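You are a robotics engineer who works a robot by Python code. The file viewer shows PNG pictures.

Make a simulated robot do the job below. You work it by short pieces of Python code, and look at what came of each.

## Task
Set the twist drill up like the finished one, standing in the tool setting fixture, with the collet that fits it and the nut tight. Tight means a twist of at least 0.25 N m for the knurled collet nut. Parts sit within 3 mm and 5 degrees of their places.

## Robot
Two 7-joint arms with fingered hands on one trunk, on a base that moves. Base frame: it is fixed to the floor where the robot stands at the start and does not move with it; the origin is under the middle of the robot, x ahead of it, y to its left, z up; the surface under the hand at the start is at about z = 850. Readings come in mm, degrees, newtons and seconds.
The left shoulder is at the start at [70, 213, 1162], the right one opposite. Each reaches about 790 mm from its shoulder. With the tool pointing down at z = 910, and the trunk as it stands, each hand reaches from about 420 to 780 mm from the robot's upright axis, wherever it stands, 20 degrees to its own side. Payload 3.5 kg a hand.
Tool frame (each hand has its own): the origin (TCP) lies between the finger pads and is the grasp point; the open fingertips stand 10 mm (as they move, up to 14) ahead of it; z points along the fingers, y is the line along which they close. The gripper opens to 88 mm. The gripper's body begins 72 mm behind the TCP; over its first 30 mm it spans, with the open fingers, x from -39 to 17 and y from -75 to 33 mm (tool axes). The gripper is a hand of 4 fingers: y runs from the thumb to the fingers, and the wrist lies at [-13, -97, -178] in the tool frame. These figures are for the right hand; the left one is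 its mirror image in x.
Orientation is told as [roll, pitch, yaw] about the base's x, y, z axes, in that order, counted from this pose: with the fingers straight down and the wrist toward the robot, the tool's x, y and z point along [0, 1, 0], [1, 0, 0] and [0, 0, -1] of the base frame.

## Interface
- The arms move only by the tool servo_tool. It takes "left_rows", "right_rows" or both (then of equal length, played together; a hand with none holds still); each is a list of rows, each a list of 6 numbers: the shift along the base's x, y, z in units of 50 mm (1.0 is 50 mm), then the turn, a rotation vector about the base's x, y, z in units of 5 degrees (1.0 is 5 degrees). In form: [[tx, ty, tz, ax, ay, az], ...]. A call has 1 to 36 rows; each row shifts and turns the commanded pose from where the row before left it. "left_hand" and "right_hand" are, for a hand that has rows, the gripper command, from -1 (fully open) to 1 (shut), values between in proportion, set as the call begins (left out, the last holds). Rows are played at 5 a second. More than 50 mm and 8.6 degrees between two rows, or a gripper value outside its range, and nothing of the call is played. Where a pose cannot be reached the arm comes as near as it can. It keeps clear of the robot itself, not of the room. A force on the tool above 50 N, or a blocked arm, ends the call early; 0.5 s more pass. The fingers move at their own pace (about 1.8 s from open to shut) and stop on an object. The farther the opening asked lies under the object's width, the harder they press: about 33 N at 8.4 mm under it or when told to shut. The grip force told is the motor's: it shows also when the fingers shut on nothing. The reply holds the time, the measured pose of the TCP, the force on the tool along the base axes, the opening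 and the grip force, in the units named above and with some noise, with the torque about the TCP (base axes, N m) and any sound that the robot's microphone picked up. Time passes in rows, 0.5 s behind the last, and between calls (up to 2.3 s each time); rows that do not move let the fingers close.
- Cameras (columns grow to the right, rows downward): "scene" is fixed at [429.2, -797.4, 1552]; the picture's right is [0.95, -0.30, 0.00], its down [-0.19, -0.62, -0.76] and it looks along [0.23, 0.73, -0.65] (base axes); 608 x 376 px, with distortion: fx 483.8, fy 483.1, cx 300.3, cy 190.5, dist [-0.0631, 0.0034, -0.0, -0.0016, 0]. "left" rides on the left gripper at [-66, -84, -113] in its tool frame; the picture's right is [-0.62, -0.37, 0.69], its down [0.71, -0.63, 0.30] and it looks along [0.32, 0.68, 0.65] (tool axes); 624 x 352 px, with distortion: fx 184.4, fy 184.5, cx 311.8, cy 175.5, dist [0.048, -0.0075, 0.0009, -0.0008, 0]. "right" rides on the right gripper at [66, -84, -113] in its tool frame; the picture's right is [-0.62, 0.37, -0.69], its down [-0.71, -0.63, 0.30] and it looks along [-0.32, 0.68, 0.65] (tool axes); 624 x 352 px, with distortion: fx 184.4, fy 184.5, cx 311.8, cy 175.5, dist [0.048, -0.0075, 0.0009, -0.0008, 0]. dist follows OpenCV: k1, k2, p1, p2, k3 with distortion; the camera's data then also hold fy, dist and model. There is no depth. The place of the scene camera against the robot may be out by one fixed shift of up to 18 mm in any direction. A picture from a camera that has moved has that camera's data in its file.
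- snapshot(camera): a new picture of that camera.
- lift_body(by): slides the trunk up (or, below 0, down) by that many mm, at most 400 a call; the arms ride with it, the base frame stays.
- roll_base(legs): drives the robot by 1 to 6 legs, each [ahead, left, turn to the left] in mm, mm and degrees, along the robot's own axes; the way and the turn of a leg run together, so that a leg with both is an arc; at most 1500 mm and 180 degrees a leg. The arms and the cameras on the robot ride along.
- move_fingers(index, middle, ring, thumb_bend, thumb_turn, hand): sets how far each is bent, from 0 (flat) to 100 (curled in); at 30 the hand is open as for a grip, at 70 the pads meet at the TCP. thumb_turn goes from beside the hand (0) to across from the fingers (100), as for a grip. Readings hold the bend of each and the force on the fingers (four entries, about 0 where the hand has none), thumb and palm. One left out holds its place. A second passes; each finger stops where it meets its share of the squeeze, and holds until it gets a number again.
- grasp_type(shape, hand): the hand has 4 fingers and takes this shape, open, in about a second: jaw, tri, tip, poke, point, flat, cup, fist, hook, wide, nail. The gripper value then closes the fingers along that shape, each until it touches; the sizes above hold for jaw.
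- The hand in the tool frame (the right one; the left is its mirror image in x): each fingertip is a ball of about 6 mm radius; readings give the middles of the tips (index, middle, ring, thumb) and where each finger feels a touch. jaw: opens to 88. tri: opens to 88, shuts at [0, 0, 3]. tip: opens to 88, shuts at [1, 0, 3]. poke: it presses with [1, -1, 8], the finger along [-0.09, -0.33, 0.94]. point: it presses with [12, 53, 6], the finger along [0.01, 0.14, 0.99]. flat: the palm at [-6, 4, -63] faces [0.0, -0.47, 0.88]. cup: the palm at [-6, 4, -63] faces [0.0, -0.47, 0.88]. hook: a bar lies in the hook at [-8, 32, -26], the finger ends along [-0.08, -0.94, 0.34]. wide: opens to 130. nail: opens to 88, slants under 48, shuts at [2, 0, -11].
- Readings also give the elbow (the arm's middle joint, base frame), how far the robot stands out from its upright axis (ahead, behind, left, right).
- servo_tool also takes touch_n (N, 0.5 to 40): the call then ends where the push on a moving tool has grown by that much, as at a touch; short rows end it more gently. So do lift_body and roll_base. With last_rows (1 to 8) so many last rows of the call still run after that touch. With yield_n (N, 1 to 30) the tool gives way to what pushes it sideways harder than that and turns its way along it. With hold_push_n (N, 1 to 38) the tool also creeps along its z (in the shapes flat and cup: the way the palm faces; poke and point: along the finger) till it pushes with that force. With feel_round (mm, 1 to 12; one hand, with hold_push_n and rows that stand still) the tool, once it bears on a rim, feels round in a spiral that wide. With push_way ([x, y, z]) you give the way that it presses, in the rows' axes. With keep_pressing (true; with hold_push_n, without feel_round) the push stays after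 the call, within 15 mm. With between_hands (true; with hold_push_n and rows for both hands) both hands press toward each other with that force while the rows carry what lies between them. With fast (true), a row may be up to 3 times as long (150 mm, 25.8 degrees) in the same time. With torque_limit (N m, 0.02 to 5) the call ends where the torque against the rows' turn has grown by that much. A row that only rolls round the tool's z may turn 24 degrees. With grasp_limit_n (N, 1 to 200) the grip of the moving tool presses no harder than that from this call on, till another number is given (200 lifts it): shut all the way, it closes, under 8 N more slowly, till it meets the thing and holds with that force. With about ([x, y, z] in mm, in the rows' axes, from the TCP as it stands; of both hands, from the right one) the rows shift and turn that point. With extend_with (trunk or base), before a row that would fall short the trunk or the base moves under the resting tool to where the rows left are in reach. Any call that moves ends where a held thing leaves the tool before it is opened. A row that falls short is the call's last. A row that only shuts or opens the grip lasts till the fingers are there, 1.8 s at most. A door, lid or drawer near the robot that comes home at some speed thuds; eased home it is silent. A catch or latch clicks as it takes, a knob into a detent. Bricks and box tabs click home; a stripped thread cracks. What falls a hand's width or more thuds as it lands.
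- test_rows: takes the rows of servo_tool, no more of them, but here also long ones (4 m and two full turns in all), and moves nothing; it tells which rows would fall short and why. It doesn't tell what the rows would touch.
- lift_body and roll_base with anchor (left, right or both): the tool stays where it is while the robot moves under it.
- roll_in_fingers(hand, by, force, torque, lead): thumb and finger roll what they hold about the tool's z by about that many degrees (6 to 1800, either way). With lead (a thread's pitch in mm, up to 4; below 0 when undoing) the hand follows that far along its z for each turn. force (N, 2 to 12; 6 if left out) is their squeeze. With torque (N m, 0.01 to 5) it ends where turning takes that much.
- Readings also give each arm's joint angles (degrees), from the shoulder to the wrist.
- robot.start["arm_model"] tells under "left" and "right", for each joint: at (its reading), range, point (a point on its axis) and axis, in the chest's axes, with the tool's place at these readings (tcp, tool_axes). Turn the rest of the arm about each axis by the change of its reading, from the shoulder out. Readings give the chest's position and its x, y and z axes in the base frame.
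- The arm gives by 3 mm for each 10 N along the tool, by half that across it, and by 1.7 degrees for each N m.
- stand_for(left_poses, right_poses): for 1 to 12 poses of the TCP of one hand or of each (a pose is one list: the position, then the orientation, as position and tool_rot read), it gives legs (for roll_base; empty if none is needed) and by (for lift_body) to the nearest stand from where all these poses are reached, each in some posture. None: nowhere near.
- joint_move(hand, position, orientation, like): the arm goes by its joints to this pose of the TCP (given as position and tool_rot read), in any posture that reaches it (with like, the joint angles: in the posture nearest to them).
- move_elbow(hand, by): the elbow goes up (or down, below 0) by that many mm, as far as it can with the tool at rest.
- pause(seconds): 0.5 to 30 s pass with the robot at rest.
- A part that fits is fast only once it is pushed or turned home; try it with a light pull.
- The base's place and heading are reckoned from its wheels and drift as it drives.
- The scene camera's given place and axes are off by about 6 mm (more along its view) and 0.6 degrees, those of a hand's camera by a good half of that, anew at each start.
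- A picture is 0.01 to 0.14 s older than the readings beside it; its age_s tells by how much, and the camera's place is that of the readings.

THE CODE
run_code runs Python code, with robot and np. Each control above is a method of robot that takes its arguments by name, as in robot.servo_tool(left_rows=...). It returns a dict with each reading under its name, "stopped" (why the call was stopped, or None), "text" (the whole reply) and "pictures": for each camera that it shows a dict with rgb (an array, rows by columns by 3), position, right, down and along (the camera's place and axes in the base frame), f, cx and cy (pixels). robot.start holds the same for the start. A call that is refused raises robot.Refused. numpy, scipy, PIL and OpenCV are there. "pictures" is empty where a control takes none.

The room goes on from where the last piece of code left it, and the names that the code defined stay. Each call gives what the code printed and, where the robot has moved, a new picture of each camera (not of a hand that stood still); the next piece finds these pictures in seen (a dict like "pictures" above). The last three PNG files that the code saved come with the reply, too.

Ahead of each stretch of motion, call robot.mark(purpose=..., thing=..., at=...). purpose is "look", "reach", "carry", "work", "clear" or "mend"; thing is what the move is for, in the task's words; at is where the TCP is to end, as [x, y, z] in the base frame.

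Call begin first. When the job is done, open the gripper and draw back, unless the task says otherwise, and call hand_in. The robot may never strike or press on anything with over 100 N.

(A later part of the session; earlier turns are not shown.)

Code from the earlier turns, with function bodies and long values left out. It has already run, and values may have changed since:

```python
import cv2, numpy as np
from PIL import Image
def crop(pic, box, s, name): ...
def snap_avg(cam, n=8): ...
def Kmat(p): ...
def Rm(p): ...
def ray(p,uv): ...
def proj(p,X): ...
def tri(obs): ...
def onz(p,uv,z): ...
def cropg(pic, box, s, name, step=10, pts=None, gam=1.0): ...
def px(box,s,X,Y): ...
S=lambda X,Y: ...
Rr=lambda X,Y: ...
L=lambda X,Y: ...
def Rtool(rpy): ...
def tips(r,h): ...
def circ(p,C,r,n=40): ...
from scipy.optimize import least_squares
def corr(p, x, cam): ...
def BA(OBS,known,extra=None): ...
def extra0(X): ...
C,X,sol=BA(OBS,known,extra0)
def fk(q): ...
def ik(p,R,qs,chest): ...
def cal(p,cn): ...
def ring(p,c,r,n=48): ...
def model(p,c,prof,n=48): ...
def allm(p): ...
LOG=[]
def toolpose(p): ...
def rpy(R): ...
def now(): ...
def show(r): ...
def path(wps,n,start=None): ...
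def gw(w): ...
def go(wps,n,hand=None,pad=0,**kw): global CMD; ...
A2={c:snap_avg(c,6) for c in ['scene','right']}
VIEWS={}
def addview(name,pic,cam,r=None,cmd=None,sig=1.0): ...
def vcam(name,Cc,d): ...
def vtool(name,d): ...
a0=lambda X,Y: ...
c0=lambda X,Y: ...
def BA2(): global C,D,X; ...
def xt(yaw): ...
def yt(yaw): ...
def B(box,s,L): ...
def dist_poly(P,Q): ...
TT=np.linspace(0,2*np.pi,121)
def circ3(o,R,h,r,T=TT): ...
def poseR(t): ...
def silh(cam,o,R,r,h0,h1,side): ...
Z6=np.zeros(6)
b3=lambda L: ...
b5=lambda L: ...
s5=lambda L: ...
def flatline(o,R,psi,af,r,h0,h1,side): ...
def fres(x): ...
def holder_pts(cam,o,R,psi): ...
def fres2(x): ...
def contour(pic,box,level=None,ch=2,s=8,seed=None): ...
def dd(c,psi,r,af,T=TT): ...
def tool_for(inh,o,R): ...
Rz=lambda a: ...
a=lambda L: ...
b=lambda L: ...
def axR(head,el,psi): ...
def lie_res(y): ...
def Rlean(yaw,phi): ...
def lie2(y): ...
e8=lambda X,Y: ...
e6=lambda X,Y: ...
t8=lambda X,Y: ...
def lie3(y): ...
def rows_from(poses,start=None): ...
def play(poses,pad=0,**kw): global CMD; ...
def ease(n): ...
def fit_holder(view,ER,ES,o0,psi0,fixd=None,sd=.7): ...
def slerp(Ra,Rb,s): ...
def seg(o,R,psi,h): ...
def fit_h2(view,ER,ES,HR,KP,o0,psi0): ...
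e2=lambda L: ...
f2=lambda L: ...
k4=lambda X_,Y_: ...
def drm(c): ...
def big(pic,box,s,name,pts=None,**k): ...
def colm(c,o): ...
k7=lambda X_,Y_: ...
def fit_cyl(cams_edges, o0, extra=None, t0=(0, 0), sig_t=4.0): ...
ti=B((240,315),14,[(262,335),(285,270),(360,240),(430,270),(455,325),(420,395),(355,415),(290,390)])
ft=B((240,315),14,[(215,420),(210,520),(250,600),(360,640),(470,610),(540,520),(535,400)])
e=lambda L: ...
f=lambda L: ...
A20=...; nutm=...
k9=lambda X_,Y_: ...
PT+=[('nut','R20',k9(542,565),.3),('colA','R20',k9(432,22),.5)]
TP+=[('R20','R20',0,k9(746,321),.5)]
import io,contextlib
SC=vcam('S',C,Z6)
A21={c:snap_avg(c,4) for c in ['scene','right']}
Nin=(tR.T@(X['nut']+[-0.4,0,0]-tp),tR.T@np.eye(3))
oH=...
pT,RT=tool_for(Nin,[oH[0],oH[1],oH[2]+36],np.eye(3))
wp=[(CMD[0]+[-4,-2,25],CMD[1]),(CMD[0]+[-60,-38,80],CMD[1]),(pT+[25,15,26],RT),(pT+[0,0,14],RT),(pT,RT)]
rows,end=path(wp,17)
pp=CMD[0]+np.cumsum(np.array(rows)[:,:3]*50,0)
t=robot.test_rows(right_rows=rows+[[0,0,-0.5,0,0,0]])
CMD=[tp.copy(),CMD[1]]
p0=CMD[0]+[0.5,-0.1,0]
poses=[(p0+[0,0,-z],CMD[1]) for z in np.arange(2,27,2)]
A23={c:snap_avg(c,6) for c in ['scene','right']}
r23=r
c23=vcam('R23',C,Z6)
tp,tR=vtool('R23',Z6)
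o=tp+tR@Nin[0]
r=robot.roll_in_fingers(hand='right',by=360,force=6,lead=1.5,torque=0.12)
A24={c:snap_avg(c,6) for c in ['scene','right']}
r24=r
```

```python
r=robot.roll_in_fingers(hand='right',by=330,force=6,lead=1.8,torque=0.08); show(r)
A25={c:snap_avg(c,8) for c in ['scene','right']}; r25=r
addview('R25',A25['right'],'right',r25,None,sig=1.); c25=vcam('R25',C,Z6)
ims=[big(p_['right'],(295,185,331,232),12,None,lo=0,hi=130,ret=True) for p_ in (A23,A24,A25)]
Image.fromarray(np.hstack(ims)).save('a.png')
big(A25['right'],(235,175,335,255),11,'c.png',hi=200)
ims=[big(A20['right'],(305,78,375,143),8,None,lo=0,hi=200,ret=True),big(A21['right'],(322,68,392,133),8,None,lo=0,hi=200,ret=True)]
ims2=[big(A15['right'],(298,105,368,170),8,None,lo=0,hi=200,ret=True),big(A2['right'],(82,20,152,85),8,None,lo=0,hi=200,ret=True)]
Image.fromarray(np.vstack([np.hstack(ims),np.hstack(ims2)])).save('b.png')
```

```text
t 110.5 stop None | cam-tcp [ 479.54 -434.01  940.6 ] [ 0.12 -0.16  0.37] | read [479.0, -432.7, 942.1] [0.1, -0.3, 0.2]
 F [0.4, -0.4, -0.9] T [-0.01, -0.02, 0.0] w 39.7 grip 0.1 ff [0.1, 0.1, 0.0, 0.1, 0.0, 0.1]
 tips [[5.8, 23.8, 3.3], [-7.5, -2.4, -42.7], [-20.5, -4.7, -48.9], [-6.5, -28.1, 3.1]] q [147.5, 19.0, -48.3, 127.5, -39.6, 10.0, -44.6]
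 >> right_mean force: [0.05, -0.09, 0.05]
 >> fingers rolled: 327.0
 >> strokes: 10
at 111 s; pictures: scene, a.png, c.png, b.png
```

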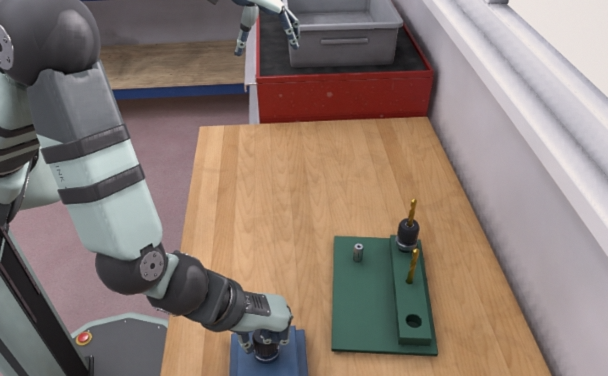

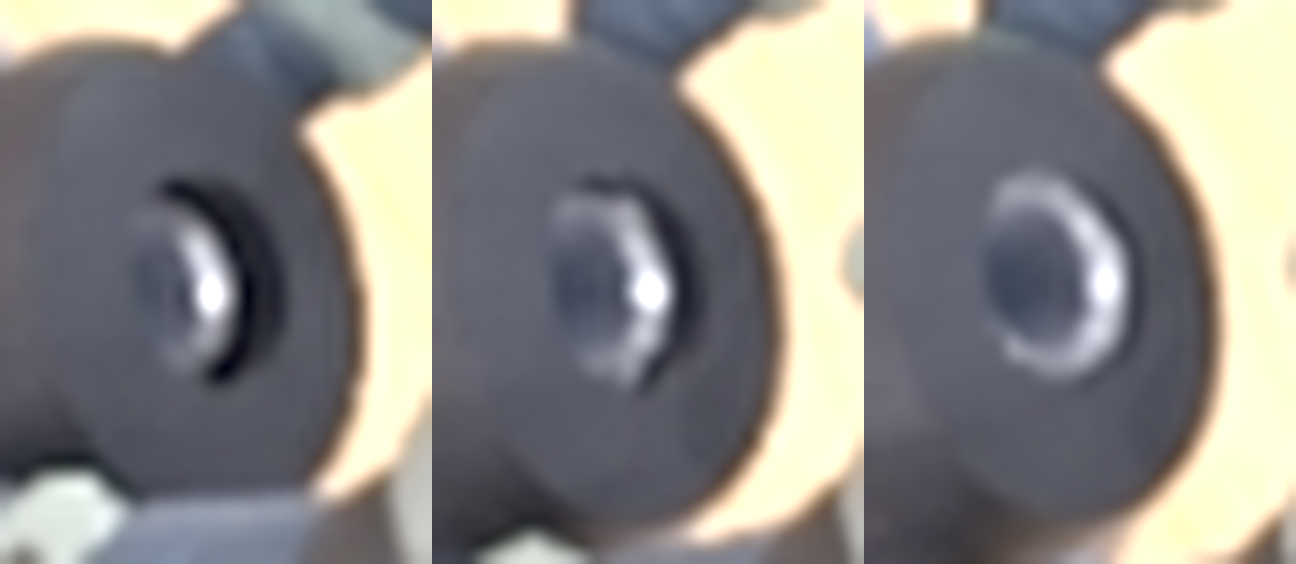

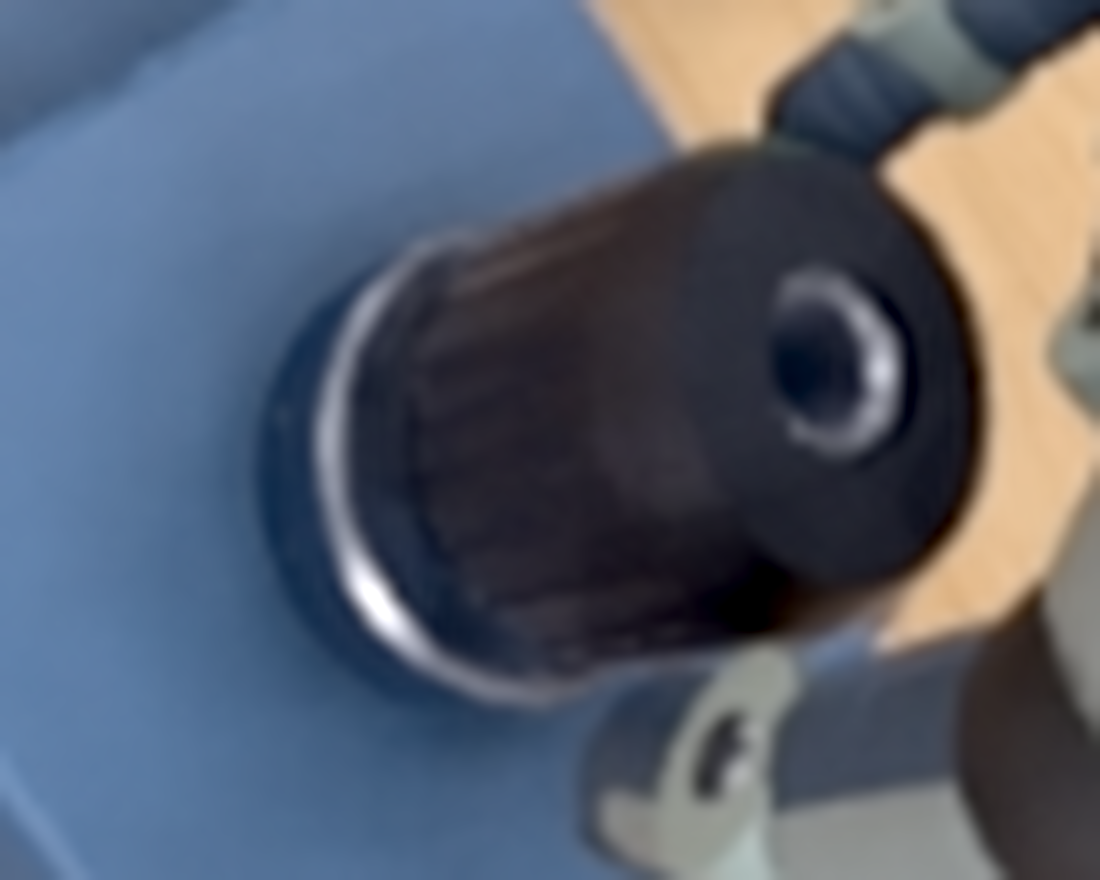

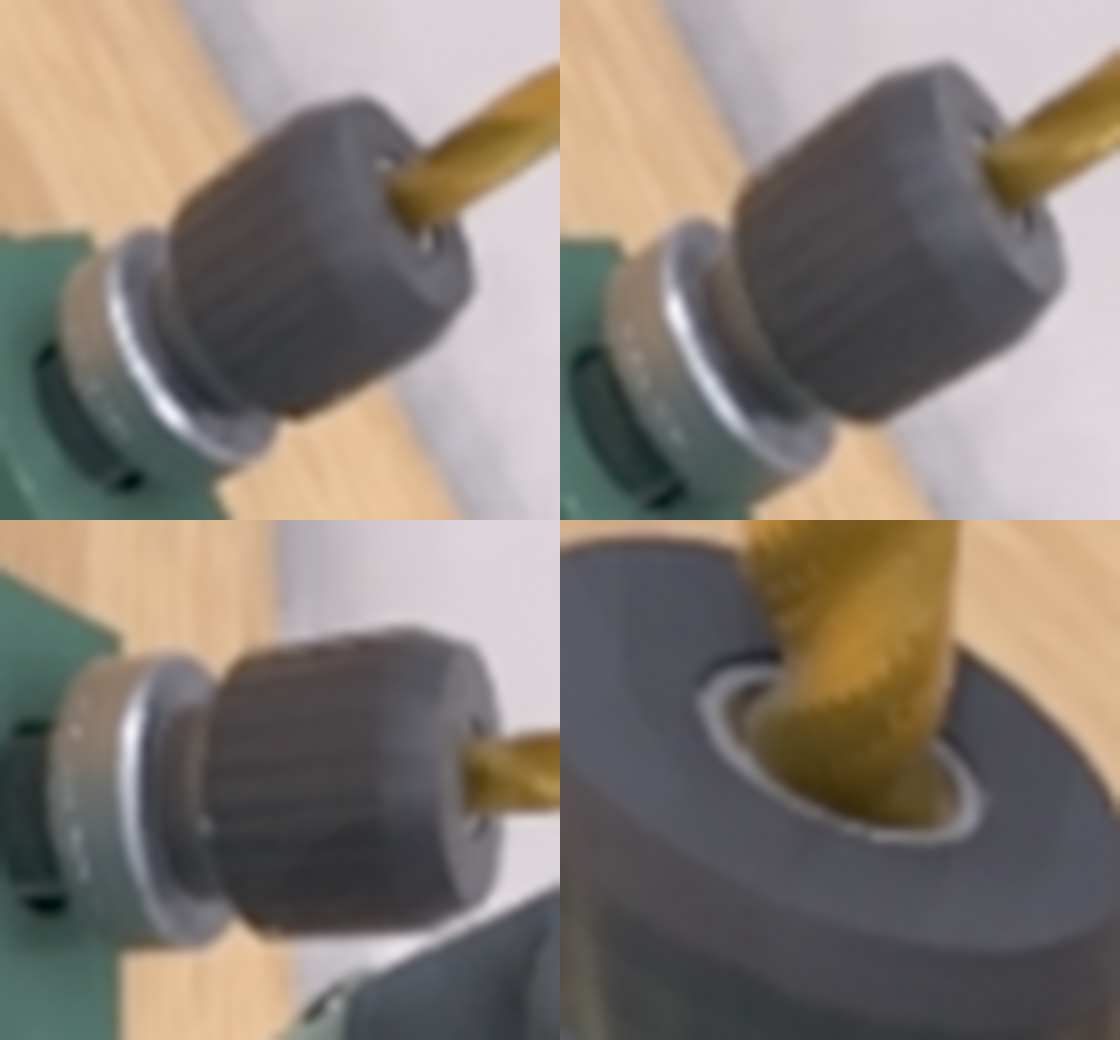

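```python
CMD=[np.mean([LOG[-1][1],r25['right_position'],np.array(r24['right_position'])-[0,0,1.6],LOG[-2][1]-[0,0,1.6]],0),Rtool([0.07,-0.3,0.28])]; print(CMD[0])
dax=X['drillapex']-X['drillbase']; dax/=np.linalg.norm(dax); print(dax)
Rd=Rtool([0,0,-10]); pinD=X['drillapex']-13*dax; pD=pinD-Rd@np.array([0.2,0.3,2.8]); preD=pD+[0,0,25]
wp=[(CMD[0]+[3,1,24],CMD[1]),(CMD[0]+[80,22,52],slerp(CMD[1],Rd,.35)),(preD+[-40,-10,16],slerp(CMD[1],Rd,.9)),(preD,Rd)]
rows,end=path(wp,15); print(np.abs(rows).max(0))
rows2,_=rows_from([(pD,Rd),(pD+[0,0,40],Rd),(np.array([478,-432,1055.]),Rd),(np.array([478,-432,998.]),Rd)],start=end)
t=robot.test_rows(right_rows=rows+rows2); print(t['text'])
if 'every row is in reach' in t['text']:
    robot.mark(purpose="reach",thing="twist drill",at=preD.round().tolist())
    r=go(wp,15,hand=gw(44))
    A26={c:snap_avg(c,6) for c in ['scene','right']}; r26=r
    addview('R26',A26['right'],'right',r26,CMD[0],sig=1.); c26=vcam('R26',C,Z6); tp,tR=vtool('R26',Z6)
    tps=[tp+tR@t_ for t_ in np.array(r['right_fingertips'])[[0,3]]]
    big(A26['right'],(225,150,355,270),8,'a.png',hi=220,pts=np.vstack([drm(c26),proj(c26,np.array(list(X.values())))]+[circ(c26,t_,5.5,24) for t_ in tps]))
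    big(A26['scene'],(375,215,455,295),11,'b.png',hi=230,pts=np.vstack([drm(SC)]+[circ(SC,t_,5.5,24) for t_ in tps]))
    big(A26['scene'],(240,315,295,370),14,'c.png',hi=200,pts=np.vstack([nutm(SC,oH+[0,0,11.5]),ring(SC,oH-[0,0,26],19.3)]))
```

```text
[ 479.11 -433.19  941.63]
[0. 0. 1.]
[0.56 0.15 0.26 0.   0.01 0.27]
every row is in reach
right fingertips at the last pose, as now bent (base frame): [[502.0, -430.0, 994.0], [474.0, -438.0, 1041.0], [469.0, -451.0, 1047.0], [449.0, -434.0, 995.0]]
t 114.0 stop None | cam-tcp [ 750.66 -364.61  979.24] [-0.06  0.43 -9.89] | read [749.3, -364.4, 980.2] [-0.1, 0.4, -9.9]
 F [-0.9, -0.3, -0.2] T [0.01, 0.0, 0.02] w 42.2 grip 0.1 ff [0.0, 0.1, 0.0, 0.1, 0.0, 0.0]
 tips [[-0.9, 28.5, 4.5], [-6.7, -3.6, -40.5], [-20.2, -6.0, -45.8], [0.2, -28.4, 3.2]] q [124.5, 4.0, -22.6, 71.4, -17.4, -15.4, 9.7]
 >> right joints allow a turn about the tool's z of: [80.0, -50.0]
at 114 s; pictures: scene, right, a.png, b.png, c.png
```

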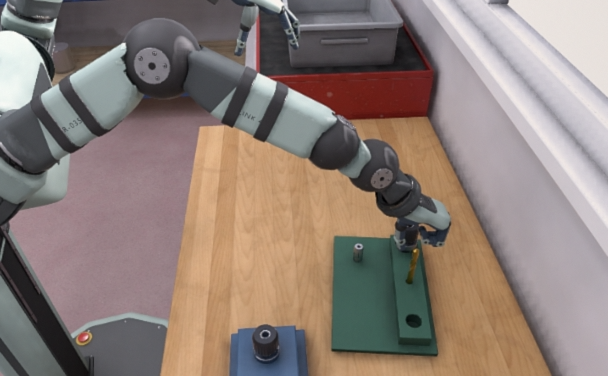

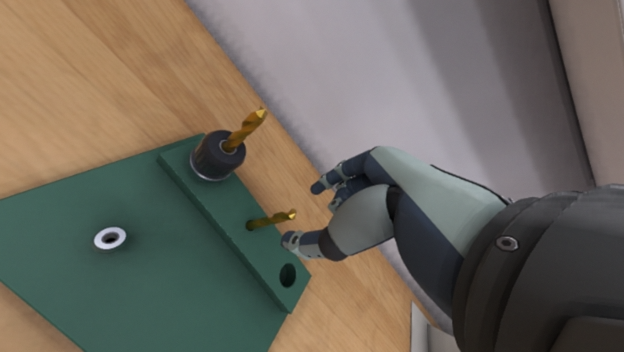

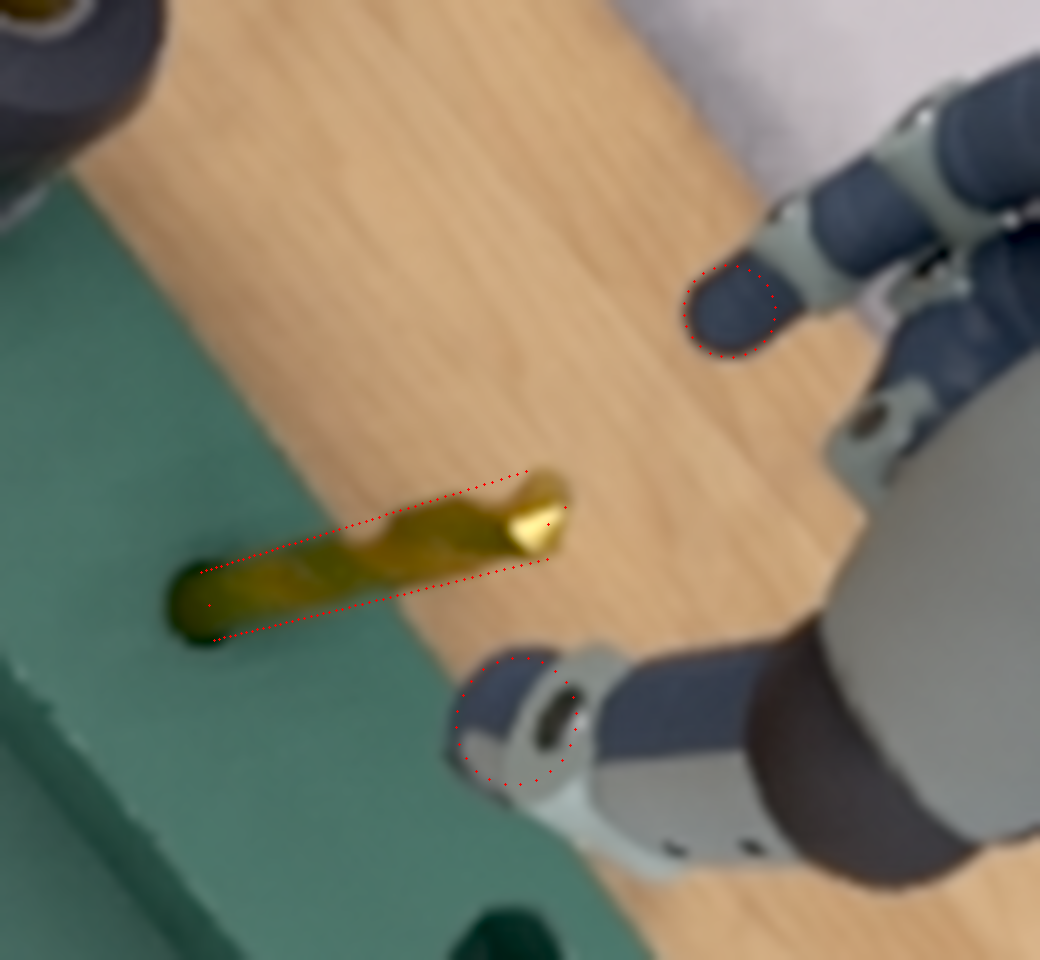

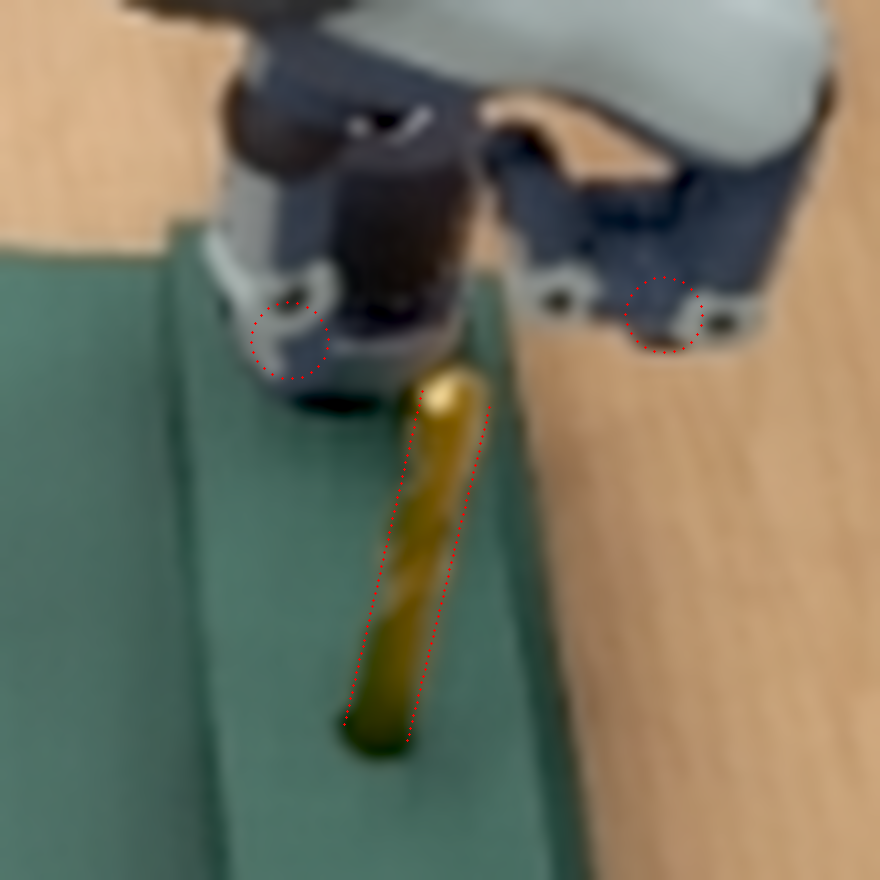

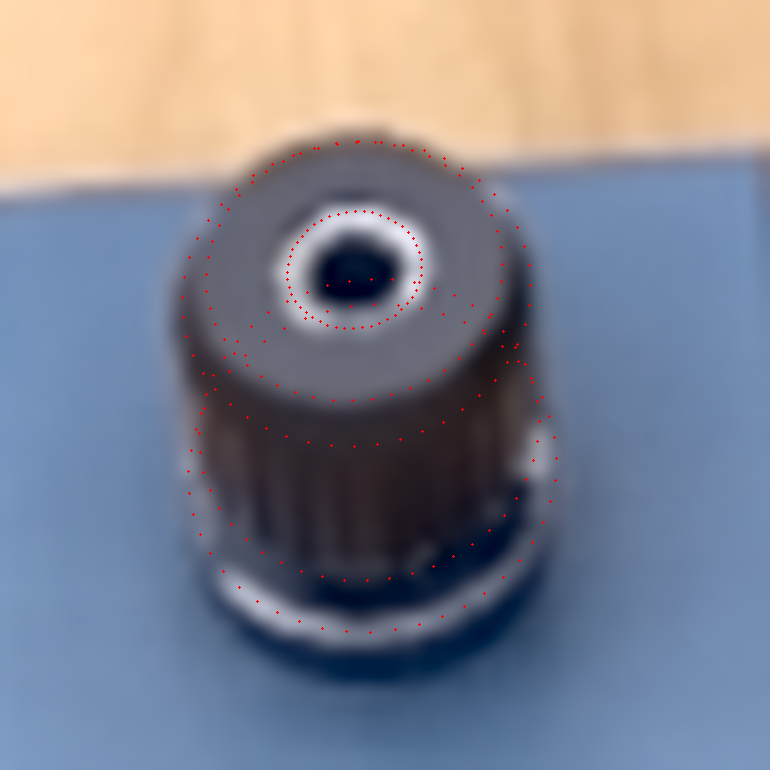

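```python
k8=lambda X_,Y_: px((225,150),8,X_,Y_)
PT+=[('drillbase','R26',k8(206,603),.4),('drillapex','R26',k8(564,505),.4)]
TP+=[('R26','R26',0,k8(731,312),.4)]
for v in ('R21','R22','R23','R24','R25'): globals()['V_'+v]=VIEWS.pop(v)
with contextlib.redirect_stdout(io.StringIO()): BA2()
SC=vcam('S',C,Z6); print(C,D['R26'],X['drillapex'],X['drillbase'])
tp,tR=vtool('R26',D['R26']); print(tp,CMD[0],tR.T@(X['drillapex']-tp))
dax=X['drillapex']-X['drillbase']; dax/=np.linalg.norm(dax)
CMD=[tp.copy(),CMD[1]]
pinD=X['drillapex']-13.5*dax; pD=pinD-Rd@np.array([0.2,0.3,2.8])
robot.mark(purpose="reach",thing="twist drill",at=pD.round().tolist())
r=go([(pD,Rd)],4,hand=gw(24))
r=robot.servo_tool(right_rows=[[0]*6]*4,right_hand=1,grasp_limit_n=6); show(r)
A27={c:snap_avg(c,6) for c in ['scene','right']}; r27=r
addview('R27',A27['right'],'right',r27,CMD[0],sig=.8); c27=vcam('R27',C,Z6)
big(A27['right'],(245,165,345,255),10,'a.png',hi=220,pts=drm(c27))
big(A27['scene'],(385,225,445,295),12,'b.png',hi=220,pts=drm(SC))
```

```text
[[-11.39  11.01 -10.64   0.7    0.    -0.09]
 [ -2.35  -0.73  -2.04   0.22   0.01  -0.17]
 [ -0.09  -3.06  -1.44  -0.1   -0.11   0.22]] [-0.07 -0.27  0.02 -0.01  0.    0.  ] [ 749.07 -364.16  964.65] [ 748.81 -364.46  881.24]
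[ 749.48 -364.75  979.65] [ 748.69 -364.43  979.45] [ 0.53 -0.39 15.01]
t 115.2 stop None | cam-tcp [ 749.22 -364.71  953.58] [ 0.07  0.23 -9.79] | read [748.1, -364.9, 953.6] [0.0, 0.4, -9.9]
 F [0.3, -0.1, 0.1] T [0.0, 0.03, 0.01] w 23.0 grip 0.0 ff [0.1, 0.0, 0.0, 0.0, 0.0, 0.0]
 tips [[-0.5, 17.0, 3.3], [-6.9, -4.3, -39.1], [-20.2, -6.0, -45.8], [0.1, -18.0, 2.1]] q [121.8, 4.1, -22.0, 71.9, -16.7, -12.3, 9.5]
 >> right joints allow a turn about the tool's z of: [80.0, -50.0]
t 117.2 stop None | cam-tcp [ 749.25 -364.76  954.03] [ 0.06  0.21 -9.8 ] | read [748.2, -365.0, 954.0] [-0.1, 0.4, -9.9]
 F [0.0, -0.8, 0.3] T [0.02, 0.0, 0.0] w 1.5 grip 5.9 ff [7.1, 0.1, 0.0, 0.1, 7.1, 0.0]
 tips [[1.5, 5.5, 4.4], [-6.3, -3.7, -49.0], [-21.3, -5.6, -53.1], [0.1, -11.2, 3.0]] q [121.8, 4.1, -22.0, 71.9, -16.7, -12.3, 9.5]
 >> right_mean force: [0.04, -0.07, 0.03]
 >> right_touch: [[0.7, 3.3, 4.2], -, -, [-0.1, -7.6, 2.7]]
 >> right joints allow a turn about the tool's z of: [80.0, -50.0]
at 117 s; pictures: scene, right, a.png, b.png
```

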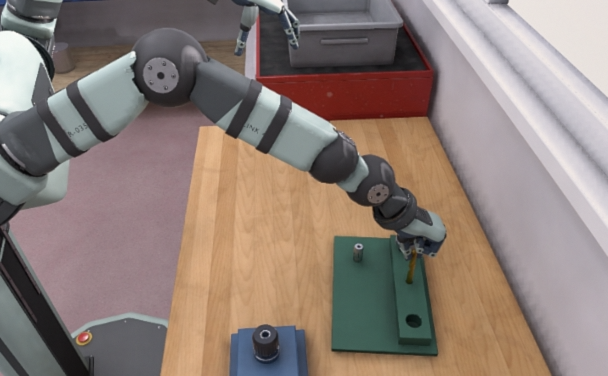

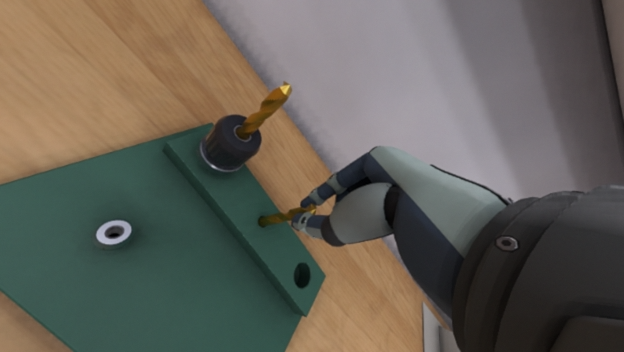

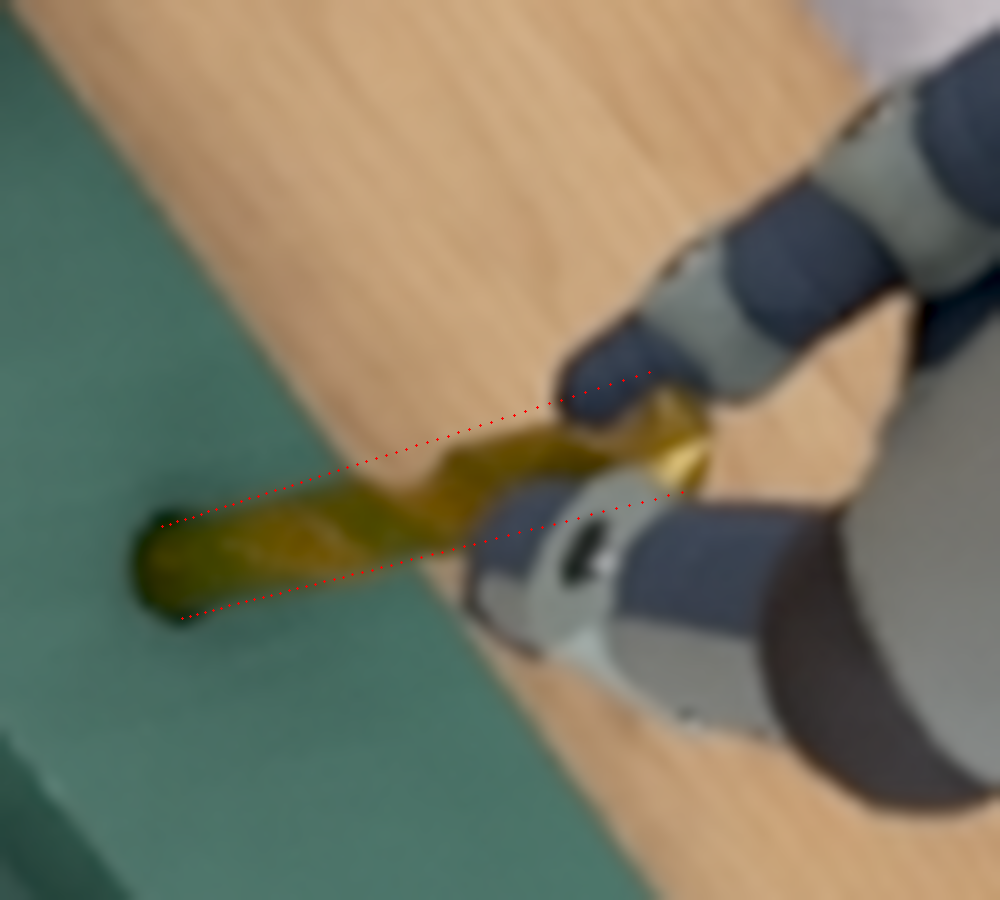

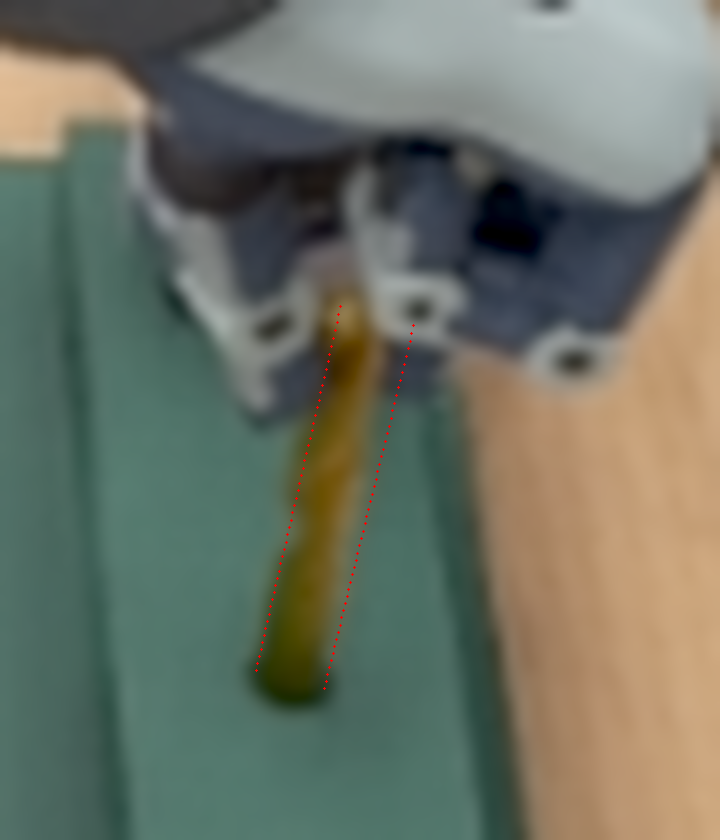

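```python
tp,tR=vtool('R27',Z6)
e=lambda L:B((245,165),10,L); f=lambda L:B((385,225),12,L)
o,R=fit_cyl([(c27,'s',4.8,e([(200,522),(330,480),(480,437)]),.4),(c27,'s',4.8,e([(230,610),(380,572),(460,552)]),.4),(c27,'p',0,px((245,165),10,708,442),.8),
  (SC,'s',4.8,f([(262,620),(290,470)]),.4),(SC,'s',4.8,f([(328,640),(352,520),(378,370)]),.4)],X['drillapex']+[-2.5,0,0],extra=lambda o,R:np.r_[(o[2]-964.6)/.3,((o-83.5*R[:,2]-X['drillbase'])[:2])/.7,((tR.T@(o-13.5*R[:,2]-tp))[:2]-[0.4,-2.2])/.8])
Din=(tR.T@(o-tp),tR.T@R); print(Din)
ring_s=contour(A26['scene'],(258,328,273,341),ch=1)[::4]
BORE=onz(SC,ring_s.mean(0),946.2); print(BORE,oH)
pT,RT=tool_for(Din,[oH[0],oH[1],1064],np.eye(3)); print(pT,rpy(RT))
CMD=[tp.copy(),tR.copy()]
wp=[(CMD[0]+R[:,2]*34,CMD[1]),(CMD[0]+[-60,-16,82],slerp(CMD[1],RT,.4)),(pT+[50,14,6],RT),(pT,RT)]
rows,end=path(wp,18); print(np.abs(rows).max(0))
pp=CMD[0]+np.cumsum(np.array(rows)[:,:3]*50,0); print((pp-CMD[0])[:7].T)
t=robot.test_rows(right_rows=rows+[[0,0,-1.2,0,0,0]]); print(t['text'])
if 'every row is in reach' in t['text']:
    robot.mark(purpose="carry",thing="twist drill",at=pT.round().tolist())
    r=go(wp,18)
    A28={c:snap_avg(c,8) for c in ['scene','right']}; r28=r
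    addview('R28',A28['right'],'right',r28,CMD[0],sig=1.); c28=vcam('R28',C,Z6); tp,tR=vtool('R28',Z6); o=tp+tR@Din[0]; R=tR@Din[1]
    def drl(c,o,R,L=106,r=4.8): return np.vstack([silh(c,o,R,r,-h,-h-6.4,sd_) for sd_ in(-1,1) for h in np.arange(3,L-5,8)]+[proj(c,circ3(o,R,-L,r,TT[::5]))])
    big(A28['right'],(215,190,325,255),11,'a.png',hi=200)
    big(A28['scene'],(235,265,295,360),12,'b.png',hi=200,pts=np.vstack([drl(SC,o,R)]))
    big(A28['right'],(215,190,325,255),11,'c.png',hi=200,pts=np.vstack([drl(c28,o,R),nutm(c28,oH+[0,0,11.5])]))
```

```text
cost 3.1 o [ 746.56 -363.09  964.68] tilt [-0.84 -1.17] sd [0.5  0.62 0.31 0.61 0.52]
[-0.5  0.3  0.1 -0.5  0.4  0.9 -1.8 -0.4  0.1  0.3  0.1  0.2  1.1  0.3 -0.8  0.2  0.8  0.1]
(array([  1.23,  -2.44, -10.67]), array([[ 0.17,  0.99,  0.01],
       [ 0.99, -0.17, -0.03],
       [-0.02,  0.02, -1.  ]]))
[ 477.94 -431.58  946.2 ] [ 477.9  -432.16  936.51]
[ 479.84 -433.62 1053.25] [ 0.68  1.51 -9.79]
[0.49 0.12 0.29 0.02 0.03 0.  ]
[[ -0.03  -0.21  -0.63  -5.07 -19.34 -40.66 -62.56]
 [  0.24   0.44   0.5   -0.65  -4.69 -10.71 -16.67]
 [  7.52  19.04  32.41  46.13  60.86  74.15  82.75]]
every row is in reach
right fingertips at the last pose, as now bent (base frame): [[485.0, -433.0, 989.0], [476.0, -440.0, 1041.0], [471.0, -453.0, 1046.0], [468.0, -431.0, 990.0]]
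t 121.3 stop None | cam-tcp [ 479.76 -431.9  1053.22] [ 0.33  1.46 -9.88] | read [478.7, -432.2, 1053.3] [0.3, 1.4, -10.1]
 F [-0.4, -1.3, -0.1] T [-0.01, 0.0, 0.01] w 0.0 grip 6.4 ff [6.2, 0.1, 0.0, 0.1, 6.2, 0.0]
 tips [[1.4, 7.5, 4.1], [-7.3, -2.2, -49.2], [-22.1, -2.2, -55.4], [0.1, -11.2, 3.0]] q [157.3, -2.1, -57.5, 127.8, -42.2, -5.8, -21.9]
 >> right_touch: [[0.8, 3.7, 4.1], -, -, [0.2, -6.7, 2.6]]
 >> right joints allow a turn about the tool's z of: [30.0, -110.0]
at 121 s; pictures: scene, right, a.png, b.png, c.png
```

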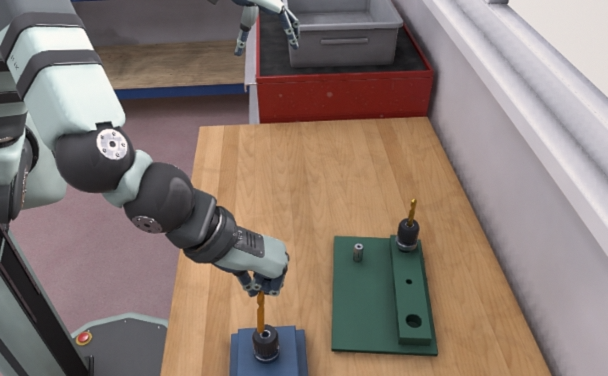

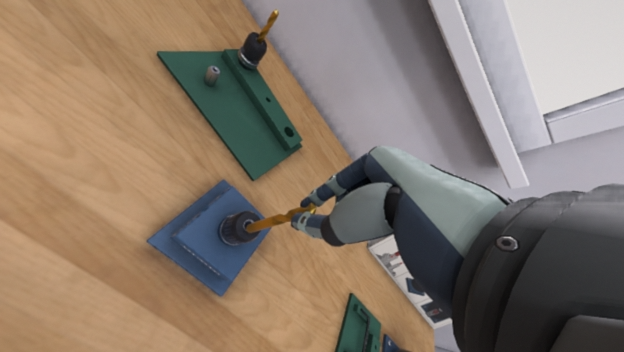

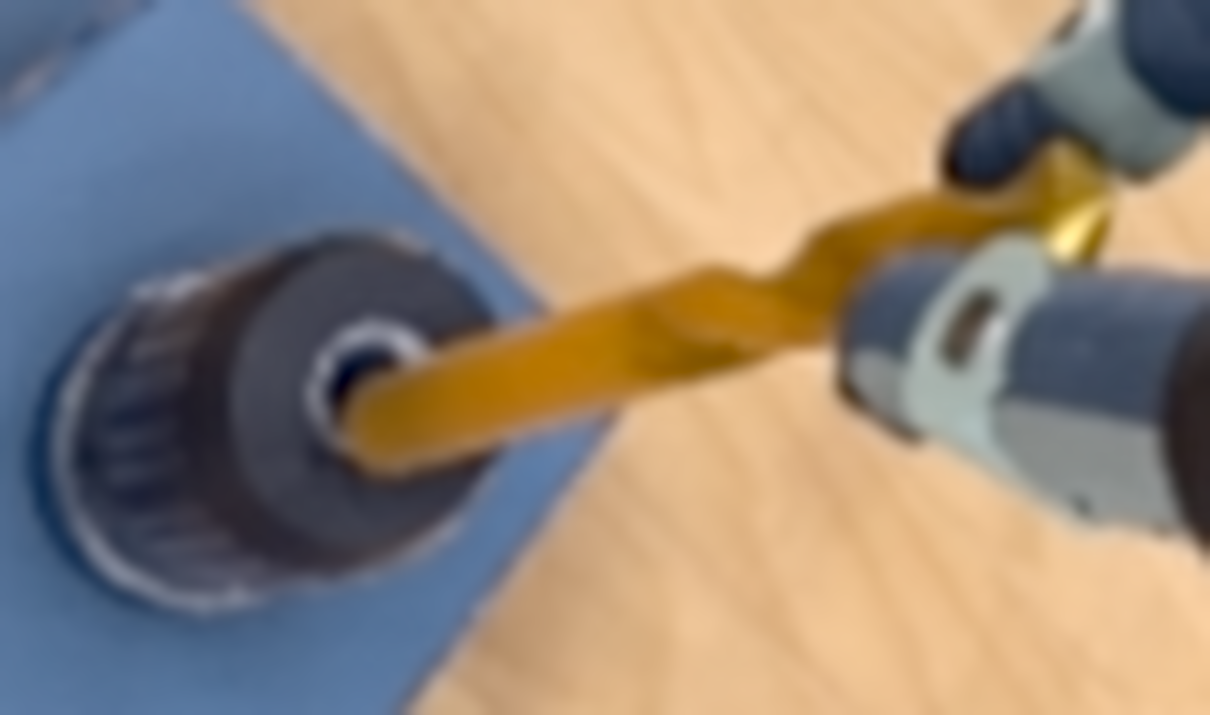

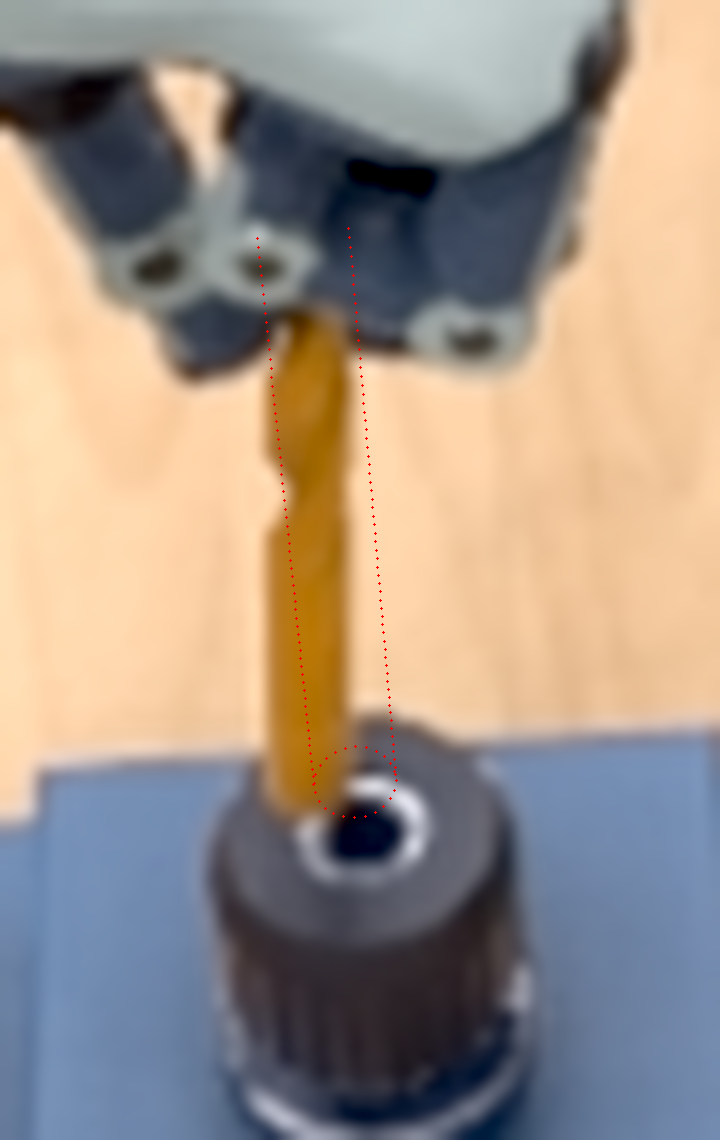

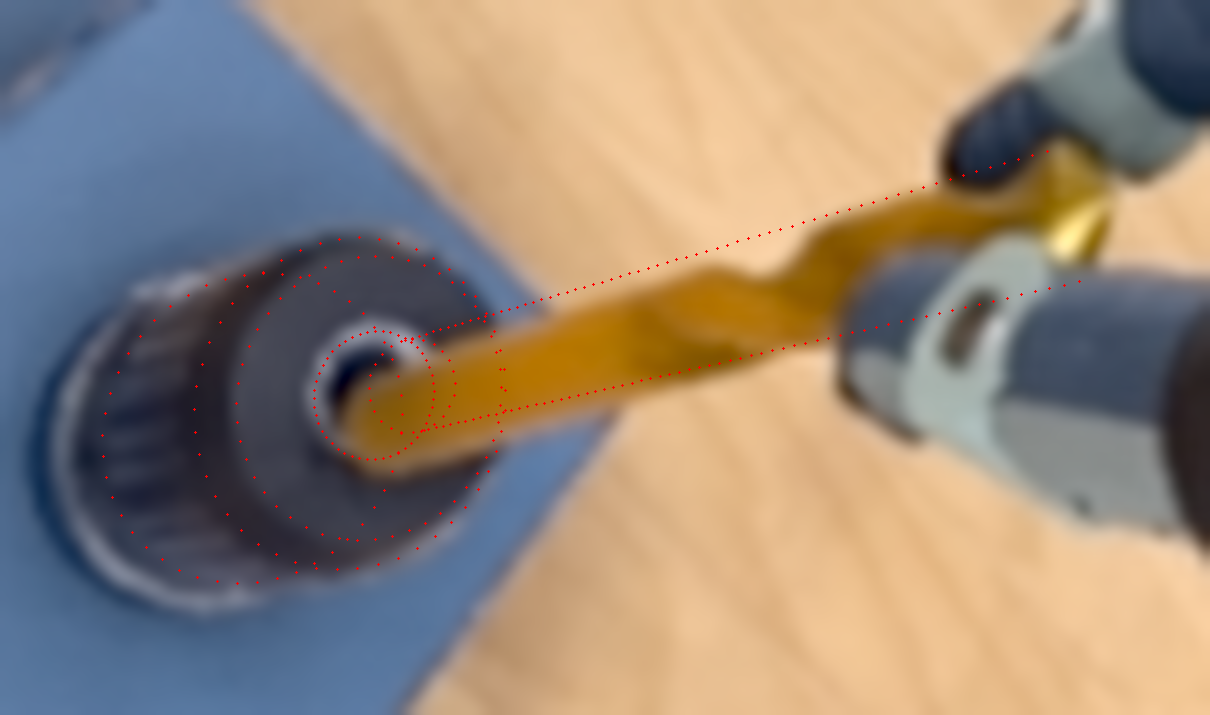

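```python
def fit_drill(view,ER,ES,ringR,o0,L0=106,sL=4):
    def res(y):
        o=y[:3]; R=poseR(y[3:5]); L=y[5]; c=vcam(view,C,np.r_[y[6:9],0,0,0]); tp,tR=vtool(view,np.r_[y[6:9],0,0,0])
        r=[y[6:9]/1.,[(L-L0)/sL],(tR.T@(o-13.5*R[:,2]-tp)-[0.6,-1.7,2.9])/[.8,.8,.6],[(y[9]-4.8)/.3]]
        for cam,E in ((c,ER),(SC,ES)):
            for k,P_,sg in E:
                if k=='s': Q=min([silh(cam,o,R,y[9],20,-130,sd_) for sd_ in(-1,1)],key=lambda Q:np.abs(dist_poly(P_,Q)).sum()); r.append(dist_poly(P_,Q)/sg)
                elif k=='b': r.append(dist_poly(P_,proj(cam,circ3(o,R,-L,y[9]-.2)))/sg)
                elif k=='p': r.append((proj(cam,o)[0]-P_[0])/sg)
        r.append(dist_poly(ringR,proj(c,circ3(BORE,np.eye(3),0,y[10])))/.25); r.append([(y[10]-6.5)/.3])
        return np.concatenate(r)
    s=least_squares(res,np.r_[o0,0,0,L0,0,0,0,4.8,6.5],loss='soft_l1'); y=s.x; R=poseR(y[3:5])
    print('cost %.1f'%s.cost,y); print(np.round(s.fun,1)); print('end - bore',y[:3]-y[5]*R[:,2]-BORE)
    return y[:3].copy(),R,y[5],np.r_[y[6:9],0,0,0]
# ring centre in the scene picture, from the bright ring
f=lambda L:B((240,315),14,L)
s=least_squares(lambda y:dist_poly(f([(285,275),(300,232),(355,212),(405,232),(422,270),(400,312),(355,328),(305,315)]),proj(SC,circ3(np.r_[y[:2],946.5],np.eye(3),0,y[2]))),[478,-432,6.5]); print(s.x)
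BORE=np.r_[s.x[:2],946.5]
e=lambda L:B((215,190),11,L); f=lambda L:B((235,265),12,L)
ER=[('s',e([(400,368),(500,333),(620,300),(700,268)]),.3),('s',e([(420,468),(520,438),(640,400),(760,362)]),.3),('b',e([(343,425),(352,392),(355,460),(385,475)]),.3),('p',e([(1108,205)]),.8)]
ES=[('s',f([(268,560),(268,660),(270,760)]),.25),('s',f([(350,540),(350,640),(350,720),(350,370)]),.25),('b',f([(280,805),(305,815),(335,805)]),.3)]
o,R,LD,d=fit_drill('R28',ER,ES,e([(314,390),(327,347),(370,327),(410,340),(327,433)]),o)
c28=vcam('R28',C,d); tp,tR=vtool('R28',d); Din=(tR.T@(o-tp),tR.T@R); print(tp,Din)
big(A28['scene'],(235,265,295,360),10,'b.png',hi=200,pts=np.vstack([drl(SC,o,R,LD),ring(SC,BORE,6.5)]))
big(A28['right'],(215,190,325,255),10,'c.png',hi=200,pts=np.vstack([drl(c28,o,R,LD),ring(c28,BORE,6.5)]))
```

```text
[ 477.89 -431.24    6.91]
cost 9.0 [ 478.13 -431.39 1063.14    0.72    3.22  105.69   -0.43    0.63   -0.81    4.73    6.67]
[-0.4  0.6 -0.8 -0.1 -0.2  0.1 -0.1 -0.2  0.4  0.7 -1.4  0.  -1.9 -1.3 -0.   1.4 -0.1  0.8  0.7  2.  -0.3 -0.3 -0.9 -0.6 -1.   0.2 -0.2 -0.4  0.7 -0.5 -0.6
 -0.4 -0.7  1.1  0.5  0.6 -0.7  0.6]
end - bore [-5.69  1.18 11.13]
[ 479.   -431.94 1052.44] (array([  0.45,  -1.23, -10.67]), array([[ 0.17,  0.99,  0.  ],
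       [ 0.98, -0.17,  0.03],
       [ 0.03, -0.  , -1.  ]]))
at 121 s; pictures: b.png, c.png
```

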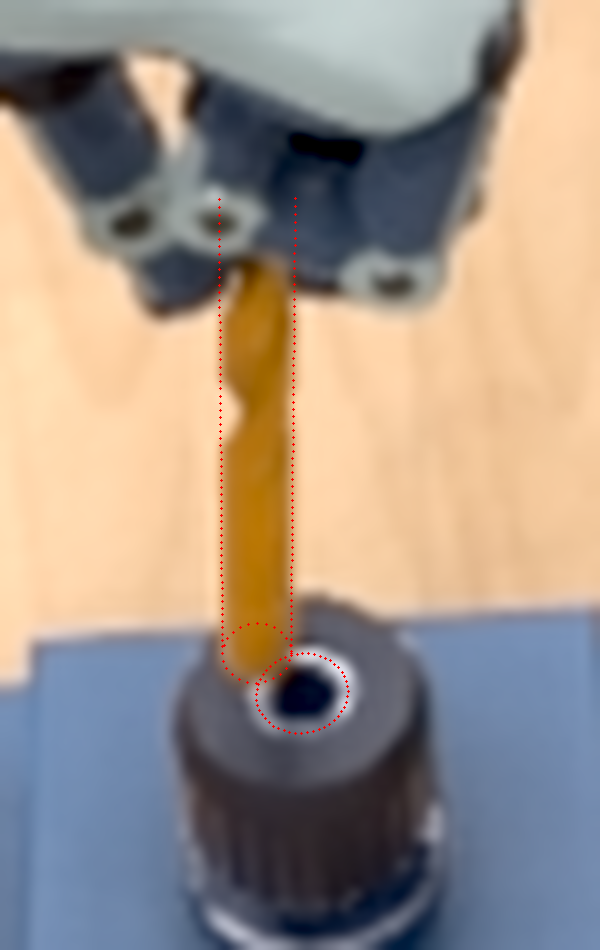

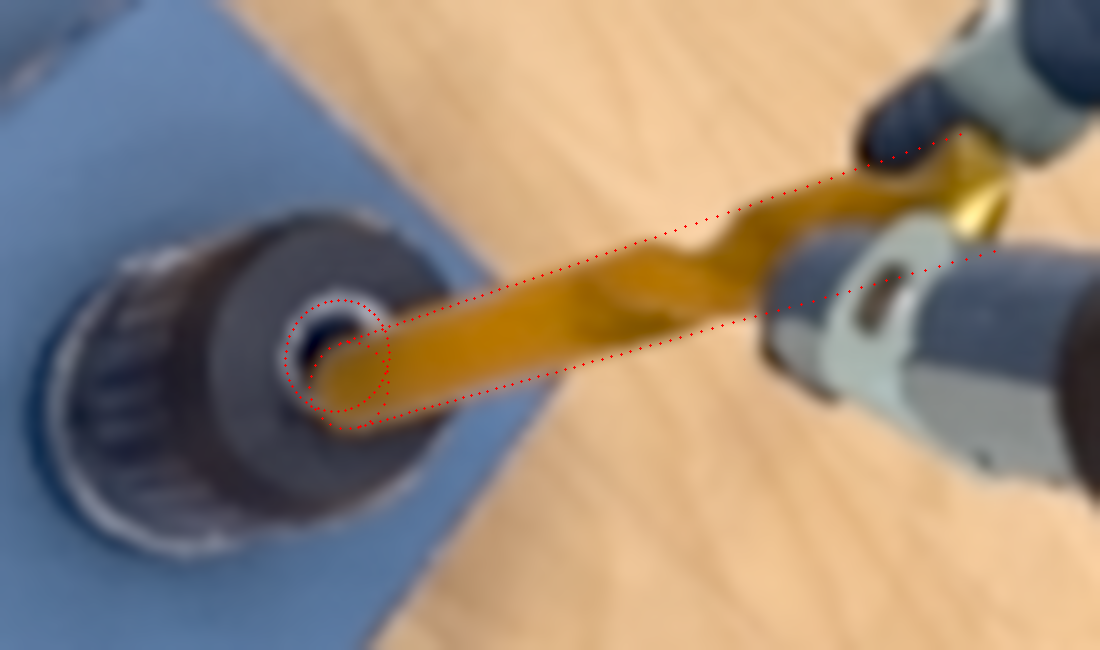

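```python
CMD=[tp.copy(),tR.copy()]
Q=R.T; Rt=Q@tR; pT=np.r_[BORE[:2],BORE[2]+LD+3.5]-Rt@Din[0]; print(pT,rpy(Rt))
robot.mark(purpose="carry",thing="twist drill",at=pT.round().tolist())
r=go([(pT,Rt)],5)
A29={c:snap_avg(c,8) for c in ['scene','right']}; r29=r
addview('R29',A29['right'],'right',r29,CMD[0],sig=1.); c29=vcam('R29',C,Z6); tp,tR=vtool('R29',Z6); o=tp+tR@Din[0]; R=tR@Din[1]
big(A29['right'],(215,190,325,255),11,'a.png',hi=200)
big(A29['scene'],(245,290,285,350),18,'b.png',hi=200)
```

```text
[ 479.37 -431.93 1045.06] [ 0.17 -1.83 -9.86]
t 122.5 stop None | cam-tcp [ 480.33 -432.29 1046.58] [ 0.56 -1.75 -9.93] | read [478.7, -432.4, 1045.4] [0.5, -1.7, -10.1]
 F [0.4, 0.7, 0.1] T [-0.02, -0.01, 0.02] w 0.0 grip 5.9 ff [6.1, 0.1, 0.0, 0.1, 6.1, 0.1]
 tips [[1.4, 7.5, 4.1], [-7.3, -2.2, -49.2], [-22.1, -2.2, -55.4], [0.1, -11.2, 3.0]] q [157.4, -0.1, -57.6, 130.3, -42.9, -0.6, -25.1]
 >> right_touch: [[0.6, 3.0, 5.1], -, -, [0.1, -6.6, 3.1]]
 >> right joints allow a turn about the tool's z of: [30.0, -130.0]
at 123 s; pictures: scene, right, a.png, b.png
```

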